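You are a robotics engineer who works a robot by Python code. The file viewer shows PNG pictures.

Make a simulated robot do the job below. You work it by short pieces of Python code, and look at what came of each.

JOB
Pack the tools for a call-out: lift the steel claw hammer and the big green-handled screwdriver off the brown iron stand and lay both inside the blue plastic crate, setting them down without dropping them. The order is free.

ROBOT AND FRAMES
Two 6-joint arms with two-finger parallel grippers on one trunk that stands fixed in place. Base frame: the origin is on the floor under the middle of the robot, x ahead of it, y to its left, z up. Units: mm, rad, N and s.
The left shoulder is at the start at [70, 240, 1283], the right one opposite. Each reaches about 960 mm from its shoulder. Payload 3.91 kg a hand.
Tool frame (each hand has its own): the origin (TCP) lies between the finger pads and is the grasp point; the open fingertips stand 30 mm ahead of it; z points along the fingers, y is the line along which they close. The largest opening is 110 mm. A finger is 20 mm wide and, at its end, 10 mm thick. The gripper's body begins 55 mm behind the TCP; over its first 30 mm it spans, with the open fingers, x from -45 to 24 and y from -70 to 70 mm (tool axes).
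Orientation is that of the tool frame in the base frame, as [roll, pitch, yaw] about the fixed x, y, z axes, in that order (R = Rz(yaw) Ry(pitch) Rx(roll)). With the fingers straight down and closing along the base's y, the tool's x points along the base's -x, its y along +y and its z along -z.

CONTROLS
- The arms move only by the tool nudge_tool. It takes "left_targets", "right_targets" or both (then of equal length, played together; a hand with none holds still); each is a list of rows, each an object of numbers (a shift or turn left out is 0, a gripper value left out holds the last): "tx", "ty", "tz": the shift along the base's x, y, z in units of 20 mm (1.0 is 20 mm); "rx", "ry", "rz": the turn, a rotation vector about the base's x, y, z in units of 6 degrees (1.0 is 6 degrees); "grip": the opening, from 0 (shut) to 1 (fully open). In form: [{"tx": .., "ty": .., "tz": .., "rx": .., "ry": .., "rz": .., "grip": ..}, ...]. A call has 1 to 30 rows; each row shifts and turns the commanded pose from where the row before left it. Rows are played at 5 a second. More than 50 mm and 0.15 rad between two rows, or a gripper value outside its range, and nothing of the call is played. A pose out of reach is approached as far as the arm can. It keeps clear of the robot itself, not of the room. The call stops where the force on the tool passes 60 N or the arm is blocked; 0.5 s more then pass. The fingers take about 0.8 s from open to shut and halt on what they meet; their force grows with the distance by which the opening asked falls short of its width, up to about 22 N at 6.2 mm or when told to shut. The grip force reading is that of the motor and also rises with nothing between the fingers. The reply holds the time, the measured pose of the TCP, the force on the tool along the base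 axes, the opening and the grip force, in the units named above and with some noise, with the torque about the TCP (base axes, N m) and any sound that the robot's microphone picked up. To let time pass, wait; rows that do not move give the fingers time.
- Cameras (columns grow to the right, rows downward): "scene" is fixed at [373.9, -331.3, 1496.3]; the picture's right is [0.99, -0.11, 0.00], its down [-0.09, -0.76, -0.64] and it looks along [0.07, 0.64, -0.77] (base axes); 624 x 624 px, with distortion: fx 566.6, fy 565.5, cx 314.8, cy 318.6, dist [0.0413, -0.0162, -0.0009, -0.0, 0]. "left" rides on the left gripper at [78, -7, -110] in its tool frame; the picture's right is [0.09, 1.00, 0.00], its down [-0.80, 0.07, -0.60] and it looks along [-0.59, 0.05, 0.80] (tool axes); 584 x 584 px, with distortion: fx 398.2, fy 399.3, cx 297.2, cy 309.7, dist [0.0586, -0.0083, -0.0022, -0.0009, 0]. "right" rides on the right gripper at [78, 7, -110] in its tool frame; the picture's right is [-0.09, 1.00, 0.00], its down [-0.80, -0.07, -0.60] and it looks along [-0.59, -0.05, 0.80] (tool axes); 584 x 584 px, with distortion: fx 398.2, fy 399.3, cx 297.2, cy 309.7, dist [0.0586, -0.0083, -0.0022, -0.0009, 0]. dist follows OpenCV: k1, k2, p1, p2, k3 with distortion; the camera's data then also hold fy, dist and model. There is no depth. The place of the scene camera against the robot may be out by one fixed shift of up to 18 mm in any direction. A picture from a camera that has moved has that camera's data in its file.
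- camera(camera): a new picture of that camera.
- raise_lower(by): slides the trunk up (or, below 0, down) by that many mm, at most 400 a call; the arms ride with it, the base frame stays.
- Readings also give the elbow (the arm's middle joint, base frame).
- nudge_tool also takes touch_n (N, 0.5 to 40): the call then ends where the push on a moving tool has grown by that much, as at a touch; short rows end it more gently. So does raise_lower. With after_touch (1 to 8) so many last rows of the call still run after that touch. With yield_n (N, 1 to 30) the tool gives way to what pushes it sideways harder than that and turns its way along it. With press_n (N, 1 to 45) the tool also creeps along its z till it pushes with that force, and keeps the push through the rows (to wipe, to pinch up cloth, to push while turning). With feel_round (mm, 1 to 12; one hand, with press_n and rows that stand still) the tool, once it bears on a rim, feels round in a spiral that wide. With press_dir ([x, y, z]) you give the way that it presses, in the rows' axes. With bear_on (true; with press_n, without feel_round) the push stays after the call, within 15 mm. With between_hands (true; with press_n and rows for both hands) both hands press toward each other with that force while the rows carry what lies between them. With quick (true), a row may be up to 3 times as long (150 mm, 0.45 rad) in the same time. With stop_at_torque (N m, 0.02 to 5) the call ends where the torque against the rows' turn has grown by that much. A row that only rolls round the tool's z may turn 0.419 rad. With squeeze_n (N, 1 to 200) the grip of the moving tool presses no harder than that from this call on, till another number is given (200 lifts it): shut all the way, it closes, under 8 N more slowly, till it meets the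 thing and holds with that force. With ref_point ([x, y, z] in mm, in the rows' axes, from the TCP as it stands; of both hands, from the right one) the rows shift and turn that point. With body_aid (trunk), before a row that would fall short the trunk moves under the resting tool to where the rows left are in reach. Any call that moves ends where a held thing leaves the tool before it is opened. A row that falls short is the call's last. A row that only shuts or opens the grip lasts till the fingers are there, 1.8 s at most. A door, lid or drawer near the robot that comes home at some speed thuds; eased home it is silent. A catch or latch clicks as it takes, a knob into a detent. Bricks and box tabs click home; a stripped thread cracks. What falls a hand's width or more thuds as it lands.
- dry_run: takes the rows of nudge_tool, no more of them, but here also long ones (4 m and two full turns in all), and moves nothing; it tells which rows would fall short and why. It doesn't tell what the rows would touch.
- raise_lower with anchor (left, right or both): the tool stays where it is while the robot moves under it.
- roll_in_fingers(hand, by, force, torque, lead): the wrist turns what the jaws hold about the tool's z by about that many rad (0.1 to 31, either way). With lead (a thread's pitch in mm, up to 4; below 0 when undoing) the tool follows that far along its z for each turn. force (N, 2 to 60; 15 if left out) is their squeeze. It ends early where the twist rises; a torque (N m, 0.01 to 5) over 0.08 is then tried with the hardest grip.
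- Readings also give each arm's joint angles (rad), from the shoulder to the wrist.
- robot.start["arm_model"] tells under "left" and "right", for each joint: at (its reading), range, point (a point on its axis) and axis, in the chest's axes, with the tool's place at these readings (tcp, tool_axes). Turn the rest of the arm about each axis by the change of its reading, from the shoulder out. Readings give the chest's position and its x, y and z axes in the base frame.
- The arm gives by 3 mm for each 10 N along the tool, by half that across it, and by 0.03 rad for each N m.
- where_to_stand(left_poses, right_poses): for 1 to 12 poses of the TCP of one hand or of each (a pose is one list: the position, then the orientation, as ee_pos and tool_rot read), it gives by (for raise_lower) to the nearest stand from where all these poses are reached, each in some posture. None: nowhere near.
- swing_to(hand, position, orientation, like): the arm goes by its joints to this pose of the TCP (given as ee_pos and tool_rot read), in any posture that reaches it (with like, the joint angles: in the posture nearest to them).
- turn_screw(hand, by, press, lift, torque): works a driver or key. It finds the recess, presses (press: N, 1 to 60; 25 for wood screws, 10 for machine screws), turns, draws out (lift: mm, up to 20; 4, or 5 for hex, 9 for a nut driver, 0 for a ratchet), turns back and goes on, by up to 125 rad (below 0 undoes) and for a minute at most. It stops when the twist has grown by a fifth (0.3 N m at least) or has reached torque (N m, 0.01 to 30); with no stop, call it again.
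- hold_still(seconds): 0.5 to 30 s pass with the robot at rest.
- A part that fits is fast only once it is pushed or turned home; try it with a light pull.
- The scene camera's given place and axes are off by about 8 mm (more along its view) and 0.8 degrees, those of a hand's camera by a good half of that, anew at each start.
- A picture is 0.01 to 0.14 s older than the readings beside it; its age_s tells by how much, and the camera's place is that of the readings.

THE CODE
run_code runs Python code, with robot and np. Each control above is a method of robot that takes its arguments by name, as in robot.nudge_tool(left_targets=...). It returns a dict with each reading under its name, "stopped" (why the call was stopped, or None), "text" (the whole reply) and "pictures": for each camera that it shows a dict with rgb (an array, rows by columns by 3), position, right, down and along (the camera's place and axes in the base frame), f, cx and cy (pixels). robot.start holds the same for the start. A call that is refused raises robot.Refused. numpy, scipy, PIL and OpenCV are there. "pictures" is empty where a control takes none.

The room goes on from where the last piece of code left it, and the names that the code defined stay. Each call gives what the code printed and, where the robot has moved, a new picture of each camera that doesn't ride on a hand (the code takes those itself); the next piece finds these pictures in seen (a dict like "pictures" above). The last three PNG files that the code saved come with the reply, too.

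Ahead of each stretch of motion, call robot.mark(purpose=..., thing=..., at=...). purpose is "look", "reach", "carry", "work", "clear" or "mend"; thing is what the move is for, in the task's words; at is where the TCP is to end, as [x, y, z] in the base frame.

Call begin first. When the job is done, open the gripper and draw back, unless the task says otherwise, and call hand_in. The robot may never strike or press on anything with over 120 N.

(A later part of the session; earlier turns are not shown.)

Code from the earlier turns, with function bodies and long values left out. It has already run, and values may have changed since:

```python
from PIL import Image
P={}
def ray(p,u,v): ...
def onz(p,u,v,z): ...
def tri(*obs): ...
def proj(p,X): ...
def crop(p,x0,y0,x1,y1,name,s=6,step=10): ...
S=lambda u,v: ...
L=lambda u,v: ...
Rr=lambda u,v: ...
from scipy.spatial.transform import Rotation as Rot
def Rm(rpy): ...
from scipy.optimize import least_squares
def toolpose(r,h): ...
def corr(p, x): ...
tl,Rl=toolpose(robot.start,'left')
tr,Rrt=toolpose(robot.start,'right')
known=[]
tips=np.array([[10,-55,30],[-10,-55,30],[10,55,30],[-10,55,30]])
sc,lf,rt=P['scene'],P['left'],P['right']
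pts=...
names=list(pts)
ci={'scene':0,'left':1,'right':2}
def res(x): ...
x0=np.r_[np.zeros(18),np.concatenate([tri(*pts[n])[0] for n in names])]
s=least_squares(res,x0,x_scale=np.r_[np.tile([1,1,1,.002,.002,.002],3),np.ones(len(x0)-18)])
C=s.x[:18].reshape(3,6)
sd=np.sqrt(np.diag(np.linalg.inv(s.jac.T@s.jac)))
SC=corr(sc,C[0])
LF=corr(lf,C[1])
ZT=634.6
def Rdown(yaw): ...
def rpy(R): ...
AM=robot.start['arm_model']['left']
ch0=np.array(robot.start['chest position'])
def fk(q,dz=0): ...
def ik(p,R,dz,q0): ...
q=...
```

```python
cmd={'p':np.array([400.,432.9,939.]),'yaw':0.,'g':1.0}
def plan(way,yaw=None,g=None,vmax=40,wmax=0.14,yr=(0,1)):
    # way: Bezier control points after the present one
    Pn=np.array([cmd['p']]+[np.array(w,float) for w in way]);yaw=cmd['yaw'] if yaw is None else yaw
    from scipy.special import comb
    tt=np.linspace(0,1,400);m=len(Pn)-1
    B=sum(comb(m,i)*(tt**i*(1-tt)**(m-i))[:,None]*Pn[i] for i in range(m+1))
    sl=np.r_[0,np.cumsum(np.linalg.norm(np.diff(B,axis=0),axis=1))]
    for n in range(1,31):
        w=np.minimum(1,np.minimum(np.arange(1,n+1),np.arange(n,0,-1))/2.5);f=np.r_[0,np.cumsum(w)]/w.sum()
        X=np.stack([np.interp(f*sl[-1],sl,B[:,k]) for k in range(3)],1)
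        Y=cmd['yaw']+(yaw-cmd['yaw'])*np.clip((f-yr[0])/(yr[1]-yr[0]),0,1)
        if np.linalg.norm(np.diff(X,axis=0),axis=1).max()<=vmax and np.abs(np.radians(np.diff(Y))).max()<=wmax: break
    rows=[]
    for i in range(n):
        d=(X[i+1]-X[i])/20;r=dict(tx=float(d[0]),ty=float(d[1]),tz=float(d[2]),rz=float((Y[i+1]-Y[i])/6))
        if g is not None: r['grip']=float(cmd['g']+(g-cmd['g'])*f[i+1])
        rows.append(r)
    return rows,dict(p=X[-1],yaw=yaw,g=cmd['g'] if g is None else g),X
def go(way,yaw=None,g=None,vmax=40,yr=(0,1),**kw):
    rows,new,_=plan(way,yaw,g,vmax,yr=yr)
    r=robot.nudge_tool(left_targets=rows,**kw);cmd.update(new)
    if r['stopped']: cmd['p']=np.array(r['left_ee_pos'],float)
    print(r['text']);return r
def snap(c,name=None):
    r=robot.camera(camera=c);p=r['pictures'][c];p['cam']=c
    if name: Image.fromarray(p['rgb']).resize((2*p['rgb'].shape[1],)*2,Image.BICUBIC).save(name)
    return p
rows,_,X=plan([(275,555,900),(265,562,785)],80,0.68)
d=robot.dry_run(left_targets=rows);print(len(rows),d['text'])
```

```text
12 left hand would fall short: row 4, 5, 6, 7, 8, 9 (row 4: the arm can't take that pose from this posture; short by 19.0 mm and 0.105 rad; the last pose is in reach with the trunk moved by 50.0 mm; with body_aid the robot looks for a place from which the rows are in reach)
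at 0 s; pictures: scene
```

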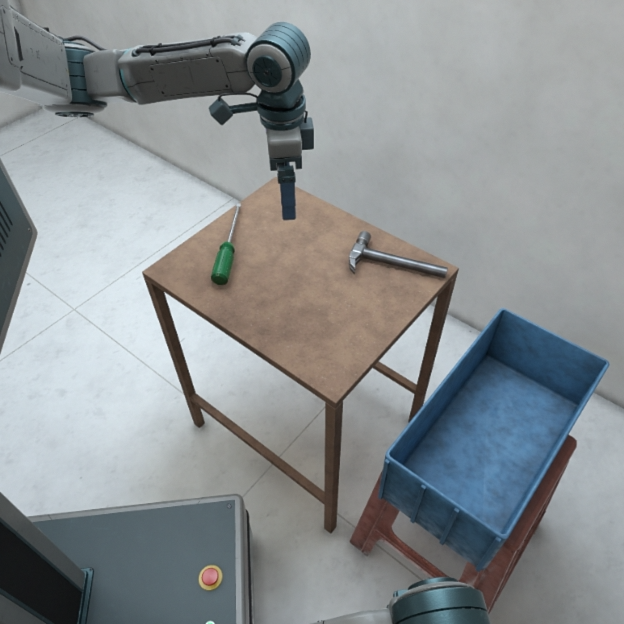

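```python
for way in ([(266,560,750)],[(300,510,810),(266,560,750)]):
    rows,_,X=plan(way,80,0.68)
    d=robot.dry_run(left_targets=rows);print(len(rows),d['text'])
    q=np.array(AM['at'])
    for i,x in enumerate(X):
        q,e=ik(x,Rdown(80*i/(len(X)-1)),0,q);print(x.round(),q.round(2),round(e,1))
```

```text
12 every row is in reach
[400. 433. 939.] [-0.05  0.94  0.    2.13  1.   -1.85  0.46] 0.0
[395. 438. 932.] [-0.08  0.97  0.    2.12  1.01 -1.8   0.58] 0.0
[385. 448. 917.] [-0.16  1.03  0.    2.12  1.02 -1.7   0.7 ] 0.0
[372. 460. 899.] [-0.26  1.1   0.    2.1   1.04 -1.58  0.82] 0.0
[359. 472. 881.] [-0.35  1.16  0.    2.08  1.05 -1.45  0.93] 0.0
[346. 484. 863.] [-0.44  1.21  0.    2.06  1.06 -1.34  1.05] 0.0
[333. 496. 844.] [-0.52  1.25  0.    2.03  1.06 -1.24  1.16] 0.0
[320. 509. 826.] [-0.59  1.27  0.    2.    1.05 -1.15  1.26] 0.0
[307. 521. 808.] [-0.65  1.27  0.    1.96  1.05 -1.08  1.35] 0.0
[294. 533. 790.] [-0.69  1.26  0.    1.92  1.04 -1.03  1.43] 0.0
[281. 545. 772.] [-0.71  1.23  0.    1.87  1.03 -0.99  1.51] 0.0
[271. 555. 757.] [-0.72  1.21  0.    1.83  1.02 -0.97  1.58] 0.0
[266. 560. 750.] [-0.73  1.19  0.    1.81  1.02 -0.95  1.67] 0.0
12 every row is in reach
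[400. 433. 939.] [-0.05  0.94  0.    2.13  1.   -1.85  0.46] 0.0
[394. 437. 932.] [-0.09  0.97  0.    2.13  1.01 -1.8   0.58] 0.0
[383. 446. 917.] [-0.16  1.03  0.    2.12  1.02 -1.7   0.7 ] 0.0
[369. 457. 899.] [-0.26  1.1   0.    2.11  1.04 -1.57  0.82] 0.0
[356. 469. 881.] [-0.36  1.16  0.    2.09  1.05 -1.45  0.95] 0.0
[342. 480. 863.] [-0.45  1.22  0.    2.07  1.05 -1.34  1.06] 0.0
[329. 492. 844.] [-0.54  1.26  0.    2.05  1.05 -1.23  1.18] 0.0
[316. 504. 826.] [-0.61  1.28  0.    2.01  1.04 -1.14  1.28] 0.0
[303. 516. 808.] [-0.66  1.28  0.    1.98  1.04 -1.07  1.37] 0.0
[291. 529. 790.] [-0.7   1.27  0.    1.93  1.03 -1.02  1.45] 0.0
[279. 543. 772.] [-0.72  1.24  0.    1.88  1.02 -0.99  1.52] 0.0
[270. 554. 757.] [-0.73  1.21  0.    1.84  1.02 -0.96  1.58] 0.0
[266. 560. 750.] [-0.73  1.19  0.    1.81  1.02 -0.95  1.67] 0.0
at 0 s; pictures: scene
```

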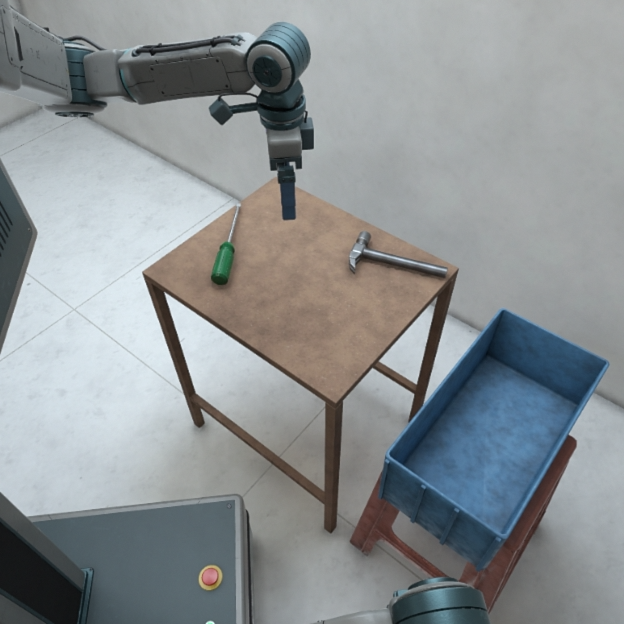

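```python
robot.mark(purpose='reach',thing='big green-handled screwdriver',at=[266,566,668])
r1=go([(266,562,750)],80,0.68)
L1=snap('left','left.png');S1=snap('scene','scene.png')
```

```text
time_s: 3.5
left_ee_pos: [265.3, 561.1, 750.2]
left_tool_rot: [3.139, -0.004, -1.748]
left_wrist_force: [-0.1, 0.0, -0.8]
left_wrist_torque: [0.04, 0.01, 0.01]
left_gripper_width: 76.0
left_grasp_force: 0.0
left_joint angles: [-0.742, 1.213, 0.0, 1.817, 1.031, -0.939, 1.679]
left_elbow: [-11.9, 624.6, 1163.1]
right_ee_pos: [475.1, -239.0, 815.7]
right_tool_rot: [-3.139, -0.003, -3.141]
right_wrist_force: [-0.3, -0.3, -0.9]
right_wrist_torque: [-0.01, 0.02, 0.03]
right_gripper_width: 110.0
right_grasp_force: 0.0
right_joint angles: [0.113, 0.002, 0.0, 1.878, 0.0, -1.991, 0.0]
right_elbow: [137.4, -243.2, 877.2]
left joints allow a turn about the tool's z of: [4.538, -1.222]
trunk travel left (down, up): [-778.0, 162.0]
chest position: [2.2, 0.9, 1281.7]
chest axes: [[1.0, 0.0, -0.0015], [0.0, 1.0, -0.0015], [0.0015, 0.0015, 1.0]]
at 4 s; pictures: scene, left.png, scene.png
```

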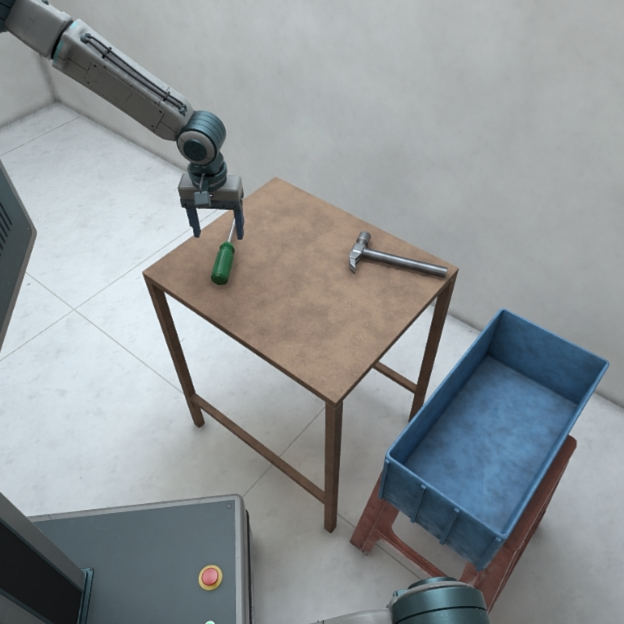

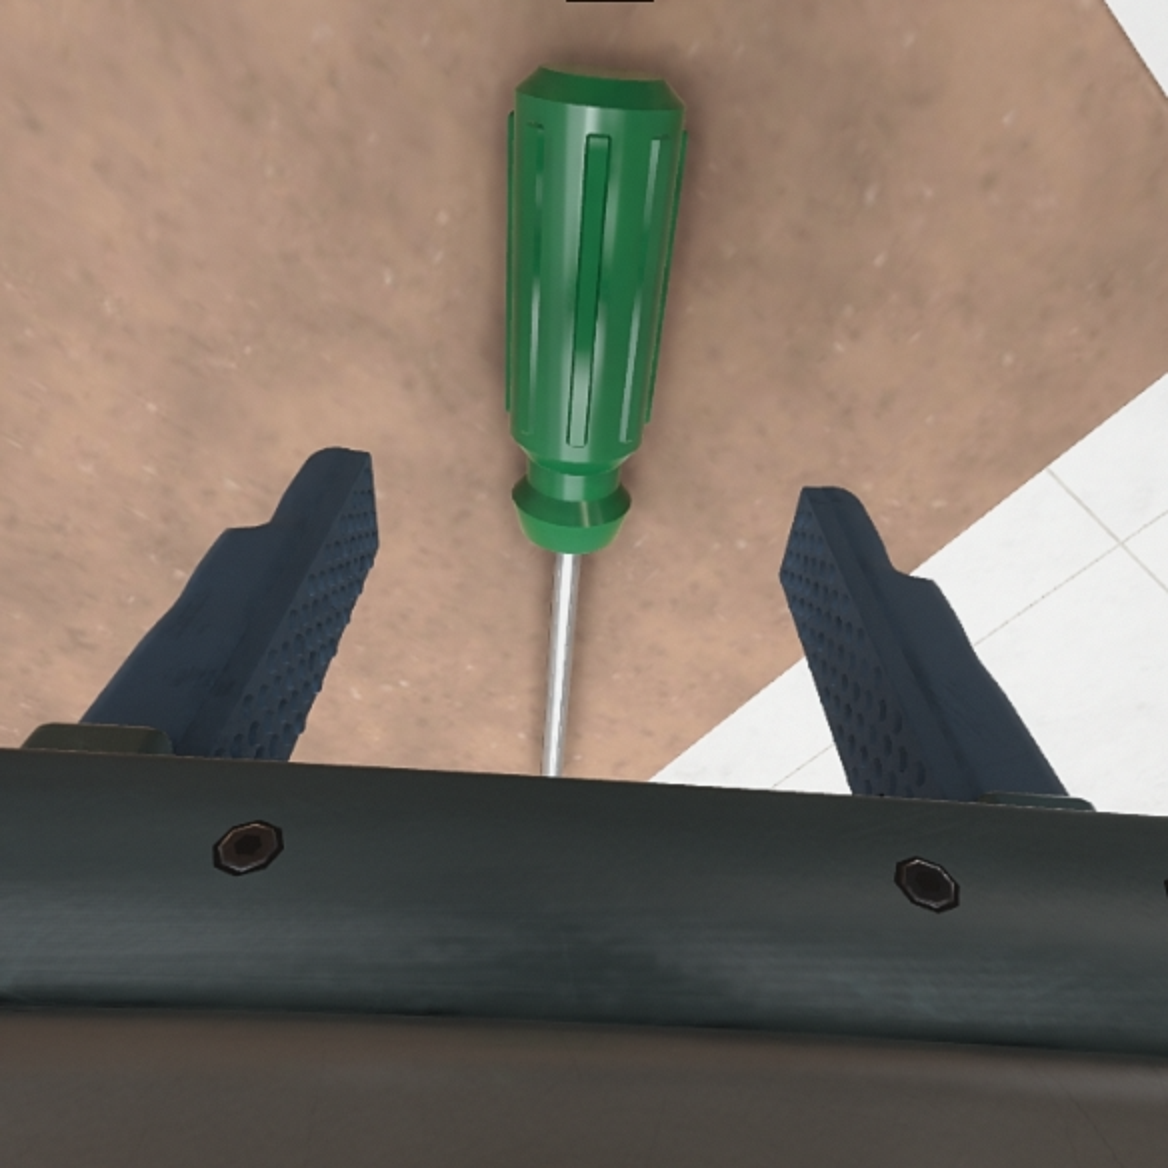

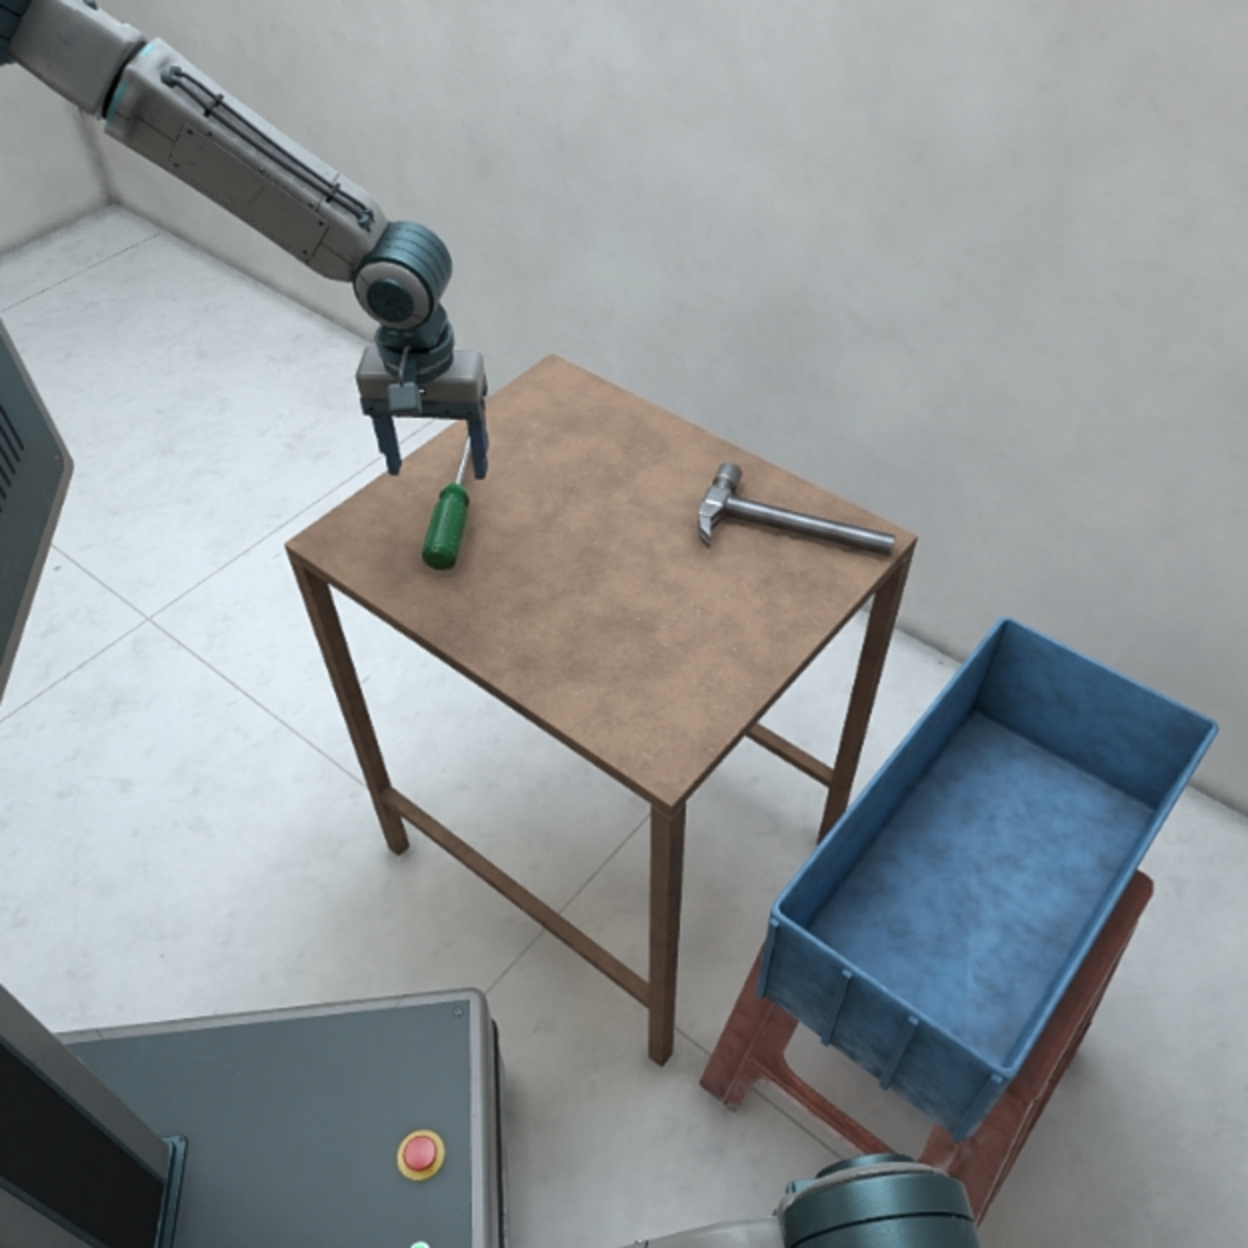

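```python
L1c=corr(L1,C[1]);H=lambda u,v:(u/2-.25,v/2-.25)
t1,R1=toolpose(r1,'left')
print('tips in scene',proj(SC,[t1+R1@[0,43,30],t1+R1@[0,-43,30]])*2+.5)
print('collar',tri((L1c,*H(571.5,498)),(SC,226.7,249)))
print('butt ring',tri((L1c,*H(601,97)),(SC,219.2,277.5)))
for n,uv in dict(butt=(602,72),ring=(601,97),front=(576,440),collar=(571.5,498),shaft=(552,775),wl=(515,92),wr=(686,104)).items(): print(n,onz(L1c,*H(*uv),653))
print('edge',onz(L1c,*H(650,781),ZT),onz(L1c,*H(1166,373),ZT),onz(L1c,*H(1104,2),ZT), 'scene',onz(SC,143,272.3,ZT),onz(SC,275.7,176.8,ZT))
print('tip',onz(SC,238,203,652),onz(SC,238,203,645))
print('body w',np.linalg.norm(onz(SC,*H(357,375),860)-onz(SC,*H(485,378),860)))
crop(S1,165,150,265,260,'a.png',10)
```

```text
tips in scene [[397.124 466.824]
 [481.657 471.191]]
collar (array([272.5, 590.9, 651.7]), [1.2, 1.2])
butt ring (array([257.2, 501.2, 657.5]), [0.5, 0.5])
butt [257.147 497.537 653.   ]
ring [257.693 501.542 653.   ]
front [270.509 574.12  653.   ]
collar [273.51  590.816 653.   ]
shaft [292.279 700.061 653.   ]
wl [275.031 499.214 653.   ]
wr [240.436 504.304 653.   ]
edge [257.344 726.93  634.6  ] [111.952 579.337 634.6  ] [151.921 497.863 634.6  ] scene [ 94.274 555.475 634.6  ] [391.074 856.462 634.6  ]
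tip [298.111 742.421 652.   ] [297.487 751.28  645.   ]
body w 114.67094636425114
at 4 s; pictures: a.png
```

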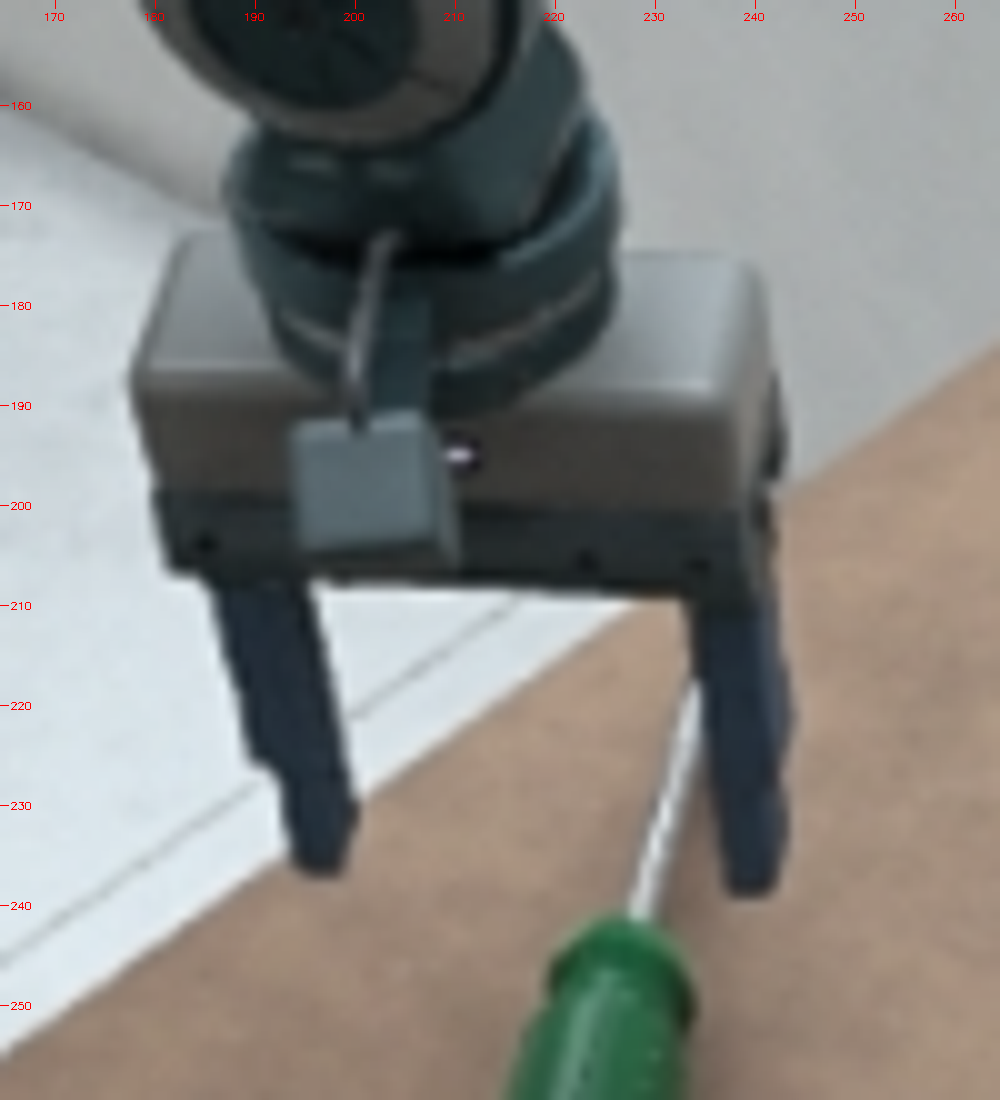

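```python
robot.mark(purpose='reach',thing='big green-handled screwdriver',at=[268,558,670])
rows,new,_=plan([(268,558,710),(268,558,670)],80.3,0.55,vmax=22)
rows+= [dict(grip=0.0)]
r2=robot.nudge_tool(left_targets=rows);cmd.update(new);cmd['g']=0
print(r2['text'])
L2=snap('left','left.png')
```

```text
time_s: 6.0
left_ee_pos: [266.6, 558.2, 671.2]
left_tool_rot: [3.14, -0.004, -1.741]
left_wrist_force: [0.2, 0.3, 1.5]
left_wrist_torque: [0.03, -0.02, -0.01]
left_gripper_width: 33.3
left_grasp_force: 21.7
left_joint angles: [-0.527, 0.878, 0.0, 1.618, 0.86, -1.072, 1.44]
left_elbow: [-44.4, 554.4, 1046.6]
right_ee_pos: [475.1, -239.0, 815.6]
right_tool_rot: [-3.139, -0.003, -3.141]
right_wrist_force: [0.4, -0.4, -1.1]
right_wrist_torque: [-0.01, -0.03, 0.01]
right_gripper_width: 110.0
right_grasp_force: 0.2
right_joint angles: [0.113, 0.0, 0.0, 1.876, 0.0, -1.991, 0.0]
right_elbow: [136.4, -238.7, 876.9]
left joints allow a turn about the tool's z of: [4.363, -1.571]
trunk travel left (down, up): [-778.0, 162.0]
chest position: [2.1, 0.5, 1281.8]
chest axes: [[1.0, 0.0, -0.0014], [0.0, 1.0, -0.0012], [0.0014, 0.0012, 1.0]]
at 6 s; pictures: scene, left.png
```

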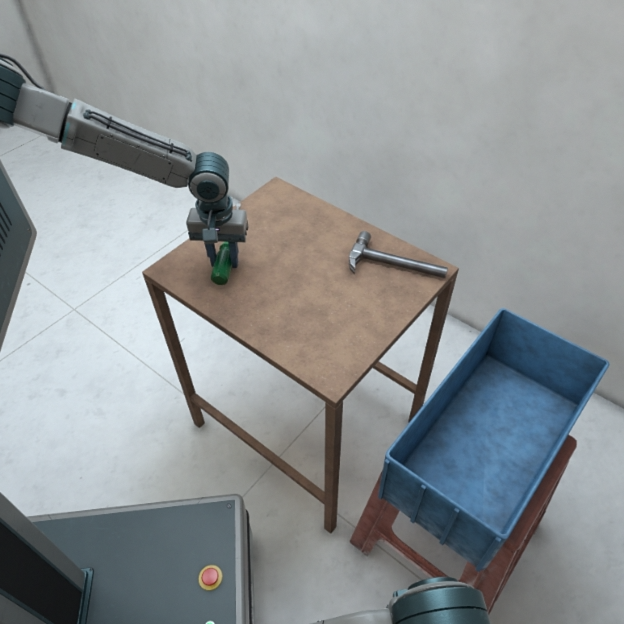

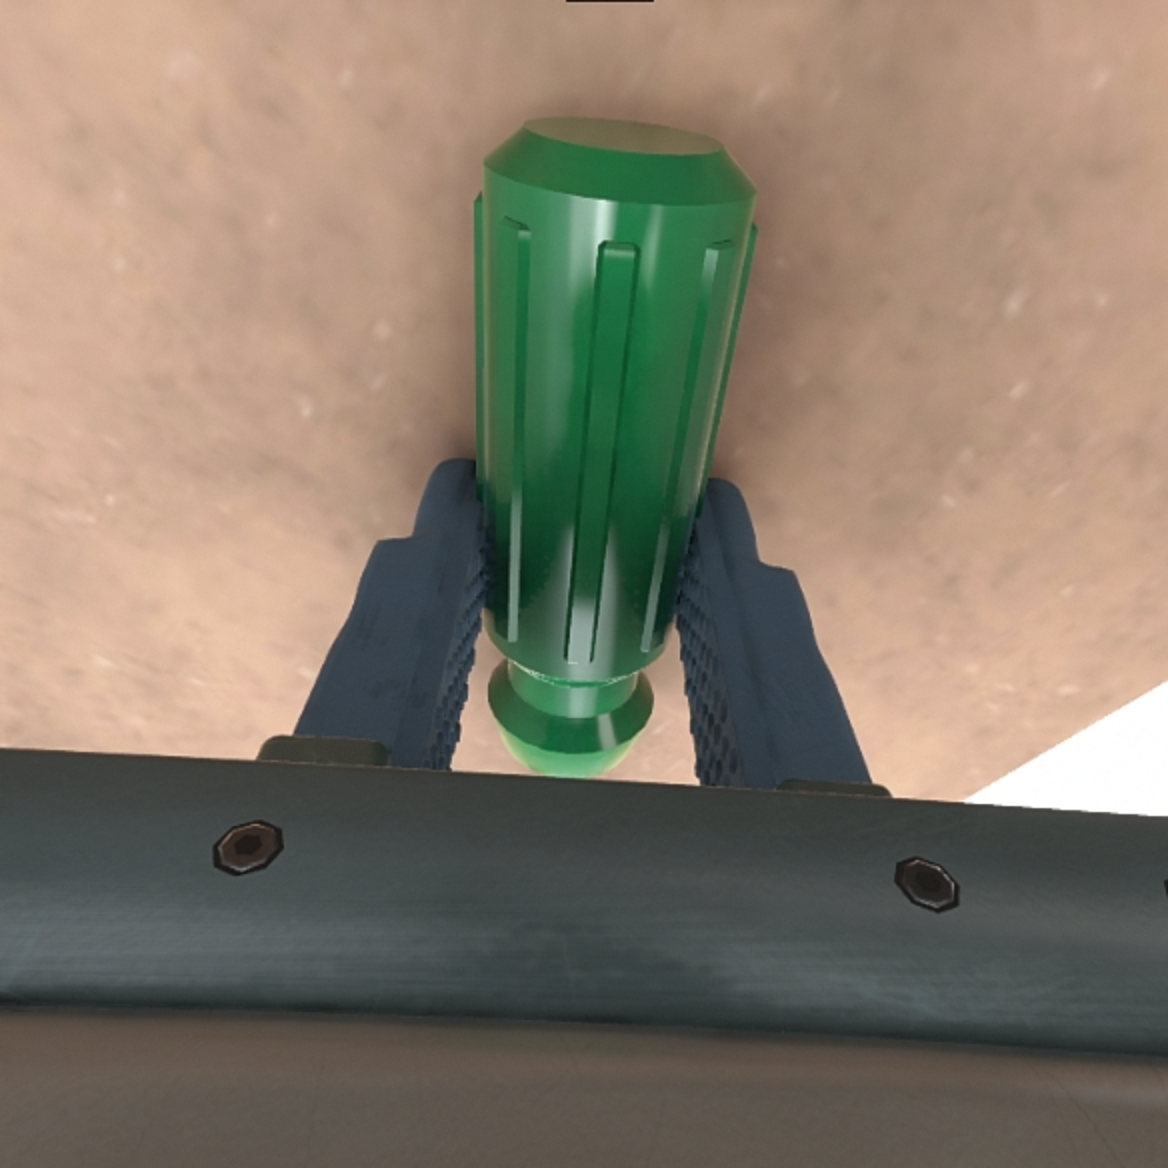

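```python
way=[(268,558,800),(420,400,770),(724,177,740)]
rows,_,X=plan(way,38,None,40,yr=(0.1,0.95))
d=robot.dry_run(left_targets=rows);print(len(rows),d['text']);print(X.round())
if 'every row' in d['text']:
    robot.mark(purpose='carry',thing='big green-handled screwdriver',at=[724,177,500])
    r3=go(way,38,None,40,yr=(0.1,0.95))
    L3=snap('left','left.png');S3=snap('scene','scene.png');R3=snap('right')
```

```text
18 every row is in reach
[[268. 558. 670.]
 [269. 557. 686.]
 [277. 549. 715.]
 [297. 529. 741.]
 [324. 504. 755.]
 [352. 478. 762.]
 [382. 452. 765.]
 [411. 426. 766.]
 [441. 400. 766.]
 [471. 375. 764.]
 [501. 350. 762.]
 [531. 325. 759.]
 [562. 300. 757.]
 [593. 276. 753.]
 [624. 252. 750.]
 [655. 228. 747.]
 [686. 205. 744.]
 [711. 186. 741.]
 [724. 177. 740.]]
time_s: 10.9
left_ee_pos: [722.5, 176.1, 742.4]
left_tool_rot: [-3.139, 0.001, -2.477]
left_wrist_force: [0.4, 0.1, -1.9]
left_wrist_torque: [0.01, -0.04, 0.01]
left_gripper_width: 33.3
left_grasp_force: 22.3
left_joint angles: [0.757, -0.091, 0.0, 0.688, -0.065, -1.442, 0.733]
left_elbow: [362.8, 201.6, 997.7]
right_ee_pos: [473.6, -240.3, 814.5]
right_tool_rot: [-3.139, -0.003, -3.141]
right_wrist_force: [-0.6, -0.9, 0.0]
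right_wrist_torque: [0.01, 0.0, 0.0]
right_gripper_width: 110.0
right_grasp_force: 0.1
right_joint angles: [0.11, 0.0, 0.0, 1.883, -0.002, -1.993, 0.0]
right_elbow: [136.0, -238.8, 875.6]
left joints allow a turn about the tool's z of: [3.665, -2.269]
trunk travel left (down, up): [-778.0, 162.0]
chest position: [4.9, -0.1, 1282.4]
chest axes: [[1.0, 0.0, -0.0033], [0.0, 1.0, 0.0001], [0.0033, -0.0001, 1.0]]
at 11 s; pictures: scene, left.png, scene.png
```

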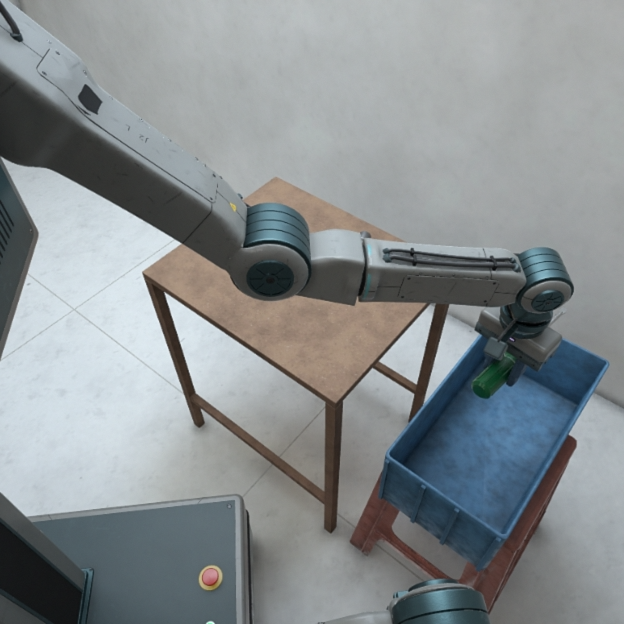

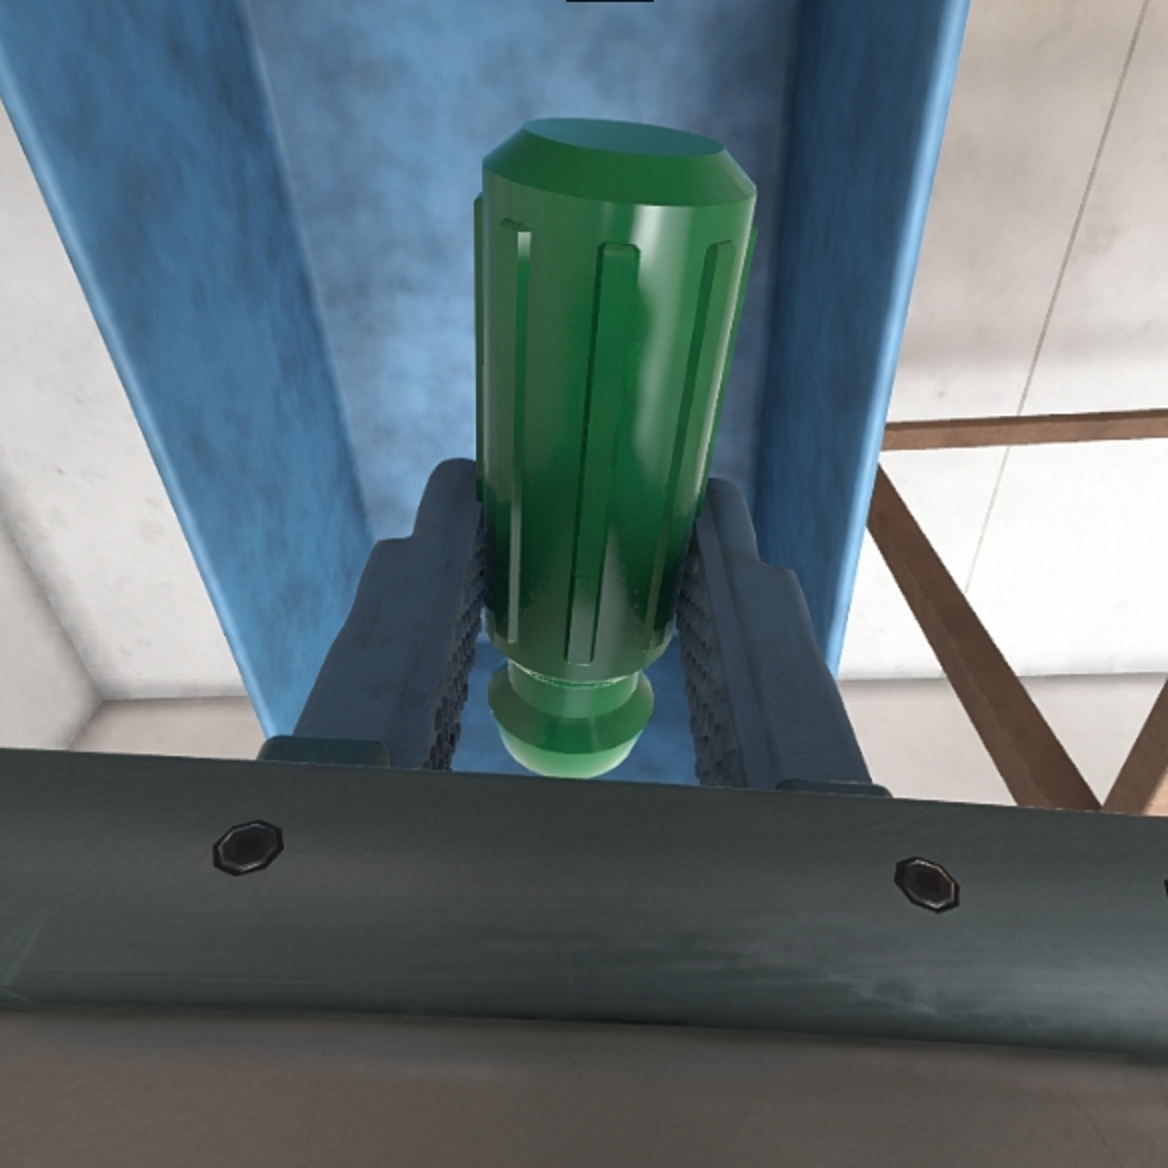

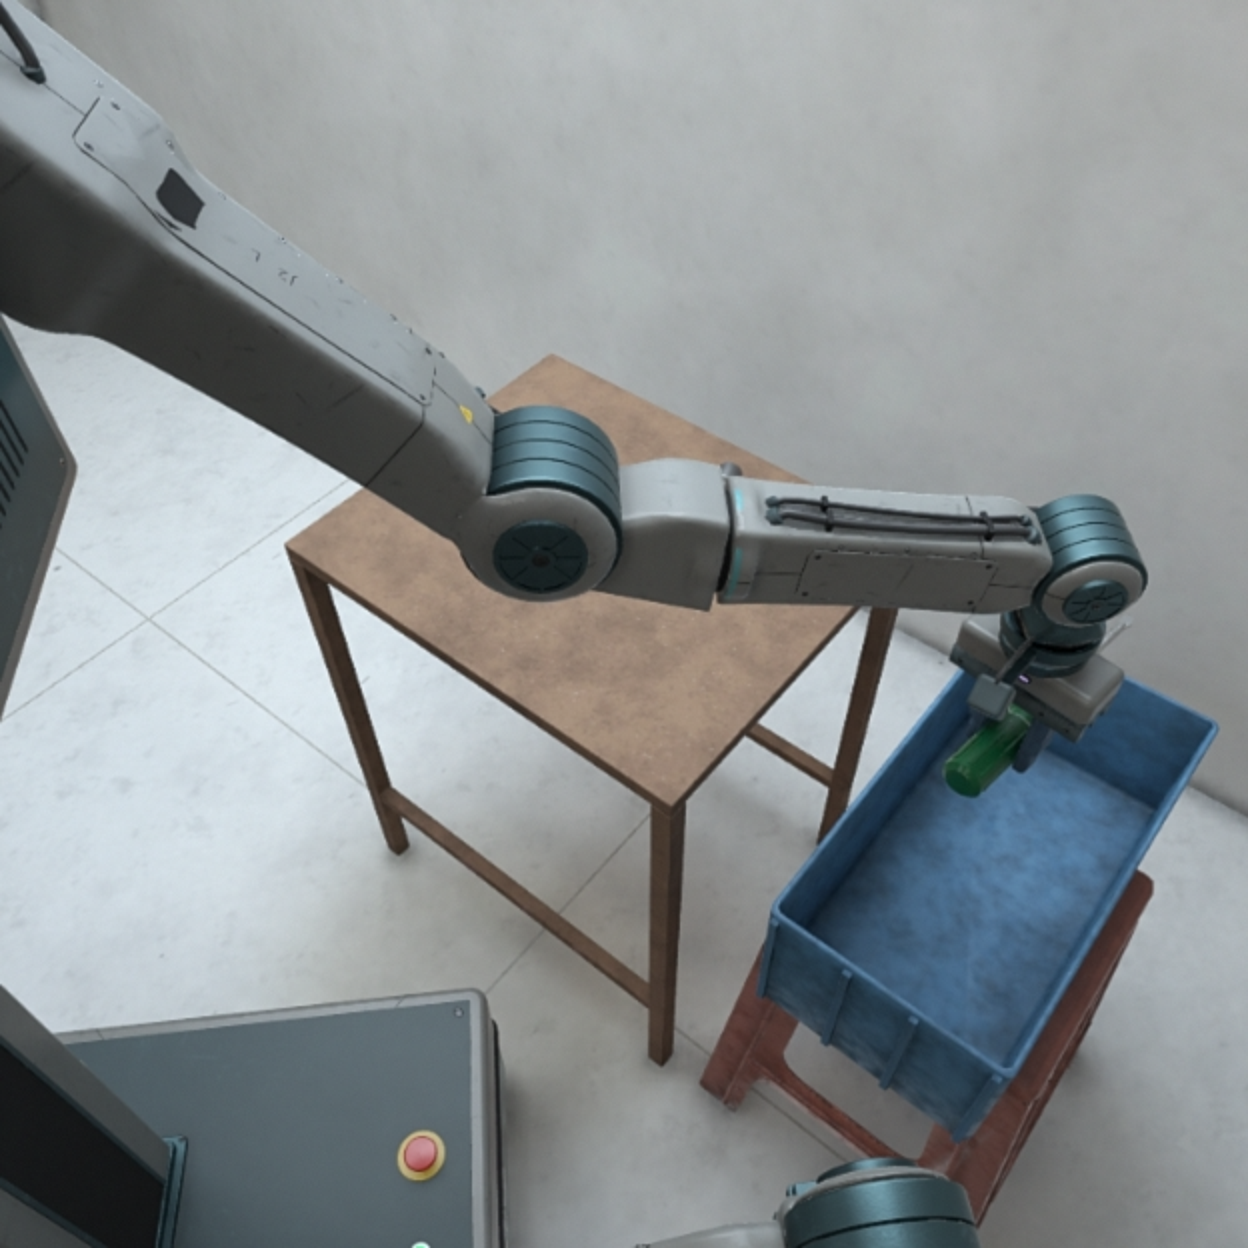

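```python
L3c=corr(L3,C[1])
cc=np.array([752,171]);U=np.array([1,1])/2**.5;V=np.array([-1,1])/2**.5
def sl(X): return np.array([(X[:2]-cc)@U,(X[:2]-cc)@V,X[2]]).round(1)
for z in (612,618,624):
    print(z,'rimL',[sl(onz(L3c,*H(*uv),z))[:2] for uv in [(2,95),(268,735)]],'rimR',[sl(onz(L3c,*H(*uv),z))[:2] for uv in [(969,2),(838,680)]],'innerR',[sl(onz(L3c,*H(*uv),z))[:2] for uv in [(945,2),(828,660)]])
    print('   scene',[sl(onz(SC,*uv,z))[:2] for uv in [(385,453.5),(502.5,307.5),(608.5,362),(504,538)]])
for z in (455,462,470):
    print(z,'floorL',[sl(onz(L3c,*H(*uv),z))[:2] for uv in [(243,2),(368,535)]],'floorR',[sl(onz(L3c,*H(*uv),z))[:2] for uv in [(797,2),(757,520)]],'scene',sl(onz(SC,487,354.5,z)),sl(onz(SC,404,463,z)))
t3,R3m=toolpose(r3,'left');print('tcp',sl(t3))
print('tip pred',sl(t3+R3m@[-190,0,18]),proj(SC,t3+R3m@[-190,0,18])*2+.5,'seen',sl(onz(SC,*H(1128,624),724)))
print('butt pred',proj(SC,t3+R3m@[61,0,18])*2+.5,'seen ~ (961,780)')
```

```text
612 rimL [array([ -77.1, -111. ]), array([ 133.2, -110.1])] rimR [array([-87.6, 112. ]), array([112.2, 113.8])] innerR [array([-87.9, 106.7]), array([102.1, 108.7])]
   scene [array([-204.8,  109.5]), array([213.1, 108.7]), array([ 213.2, -107.3]), array([-205.6, -108.2])]
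618 rimL [array([ -77.4, -107.4]), array([ 127.3, -106.5])] rimR [array([-87.7, 109.8]), array([106.9, 111.6])] innerR [array([-88. , 104.6]), array([ 97.1, 106.6])]
   scene [array([-207.6,  108.2]), array([207.4, 107.5]), array([ 207.6, -107.1]), array([-208.4, -108. ])]
624 rimL [array([ -77.8, -103.8]), array([ 121.5, -102.9])] rimR [array([-87.7, 107.6]), array([101.6, 109.4])] innerR [array([-88. , 102.6]), array([ 92.1, 104.5])]
   scene [array([-210.4,  106.9]), array([201.8, 106.2]), array([ 201.9, -106.9]), array([-211.2, -107.8])]
455 floorL [array([ -94.7, -103.3]), array([ 134. , -106.4])] floorR [array([-88.6, 104.6]), array([131.9, 110.3])] scene [212.4 103.5 455. ] [-124.8  102.8  455. ]
462 floorL [array([ -94.7, -100.9]), array([ 129.9, -104. ])] floorR [array([-88.6, 103.3]), array([127.8, 108.8])] scene [206.8 102.2 462. ] [-128.1  101.6  462. ]
470 floorL [array([-94.6, -98.2]), array([ 125.3, -101.2])] floorR [array([-88.7, 101.7]), array([123.2, 107.1])] scene [200.4 100.8 470. ] [-131.9  100.2  470. ]
tcp [-17.3  24.5 742.4]
tip pred [171.4   1.5 724.6] [[1126.537  617.292]] seen [165.4  -2.7 724. ]
butt pred [[956.575 785.021]] seen ~ (961,780)
at 11 s; pictures: none, as the robot has not moved
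```

```python
robot.mark(purpose='carry',thing='big green-handled screwdriver',at=[724,177,500])
r4=robot.raise_lower(by=-110);print(r4['text'])
R4=snap('right','right.png');L4=snap('left','left.png')
Image.fromarray(R3['rgb']).resize((1168,1168),Image.BICUBIC).save('a.png')
```

```text
time_s: 12.8
left_ee_pos: [722.8, 177.0, 631.5]
left_tool_rot: [-3.139, 0.001, -2.477]
left_wrist_force: [0.5, 0.1, -0.5]
left_wrist_torque: [-0.02, -0.01, -0.01]
left_gripper_width: 33.3
left_grasp_force: 22.3
left_joint angles: [0.759, -0.089, 0.0, 0.682, -0.063, -1.438, 0.733]
left_elbow: [367.3, 202.8, 889.5]
right_ee_pos: [475.2, -240.2, 705.5]
right_tool_rot: [-3.14, -0.003, -3.141]
right_wrist_force: [-0.2, -0.5, 0.4]
right_wrist_torque: [-0.03, -0.01, 0.01]
right_gripper_width: 110.0
right_grasp_force: 0.0
right_joint angles: [0.11, 0.0, 0.0, 1.883, 0.0, -1.993, 0.0]
right_elbow: [137.1, -240.9, 767.7]
trunk travel left (down, up): [-668.0, 272.0]
chest position: [3.4, 0.4, 1171.9]
chest axes: [[1.0, 0.0, -0.0033], [0.0, 1.0, 0.0001], [0.0033, -0.0001, 1.0]]
at 13 s; pictures: scene, right.png, left.png, a.png
```

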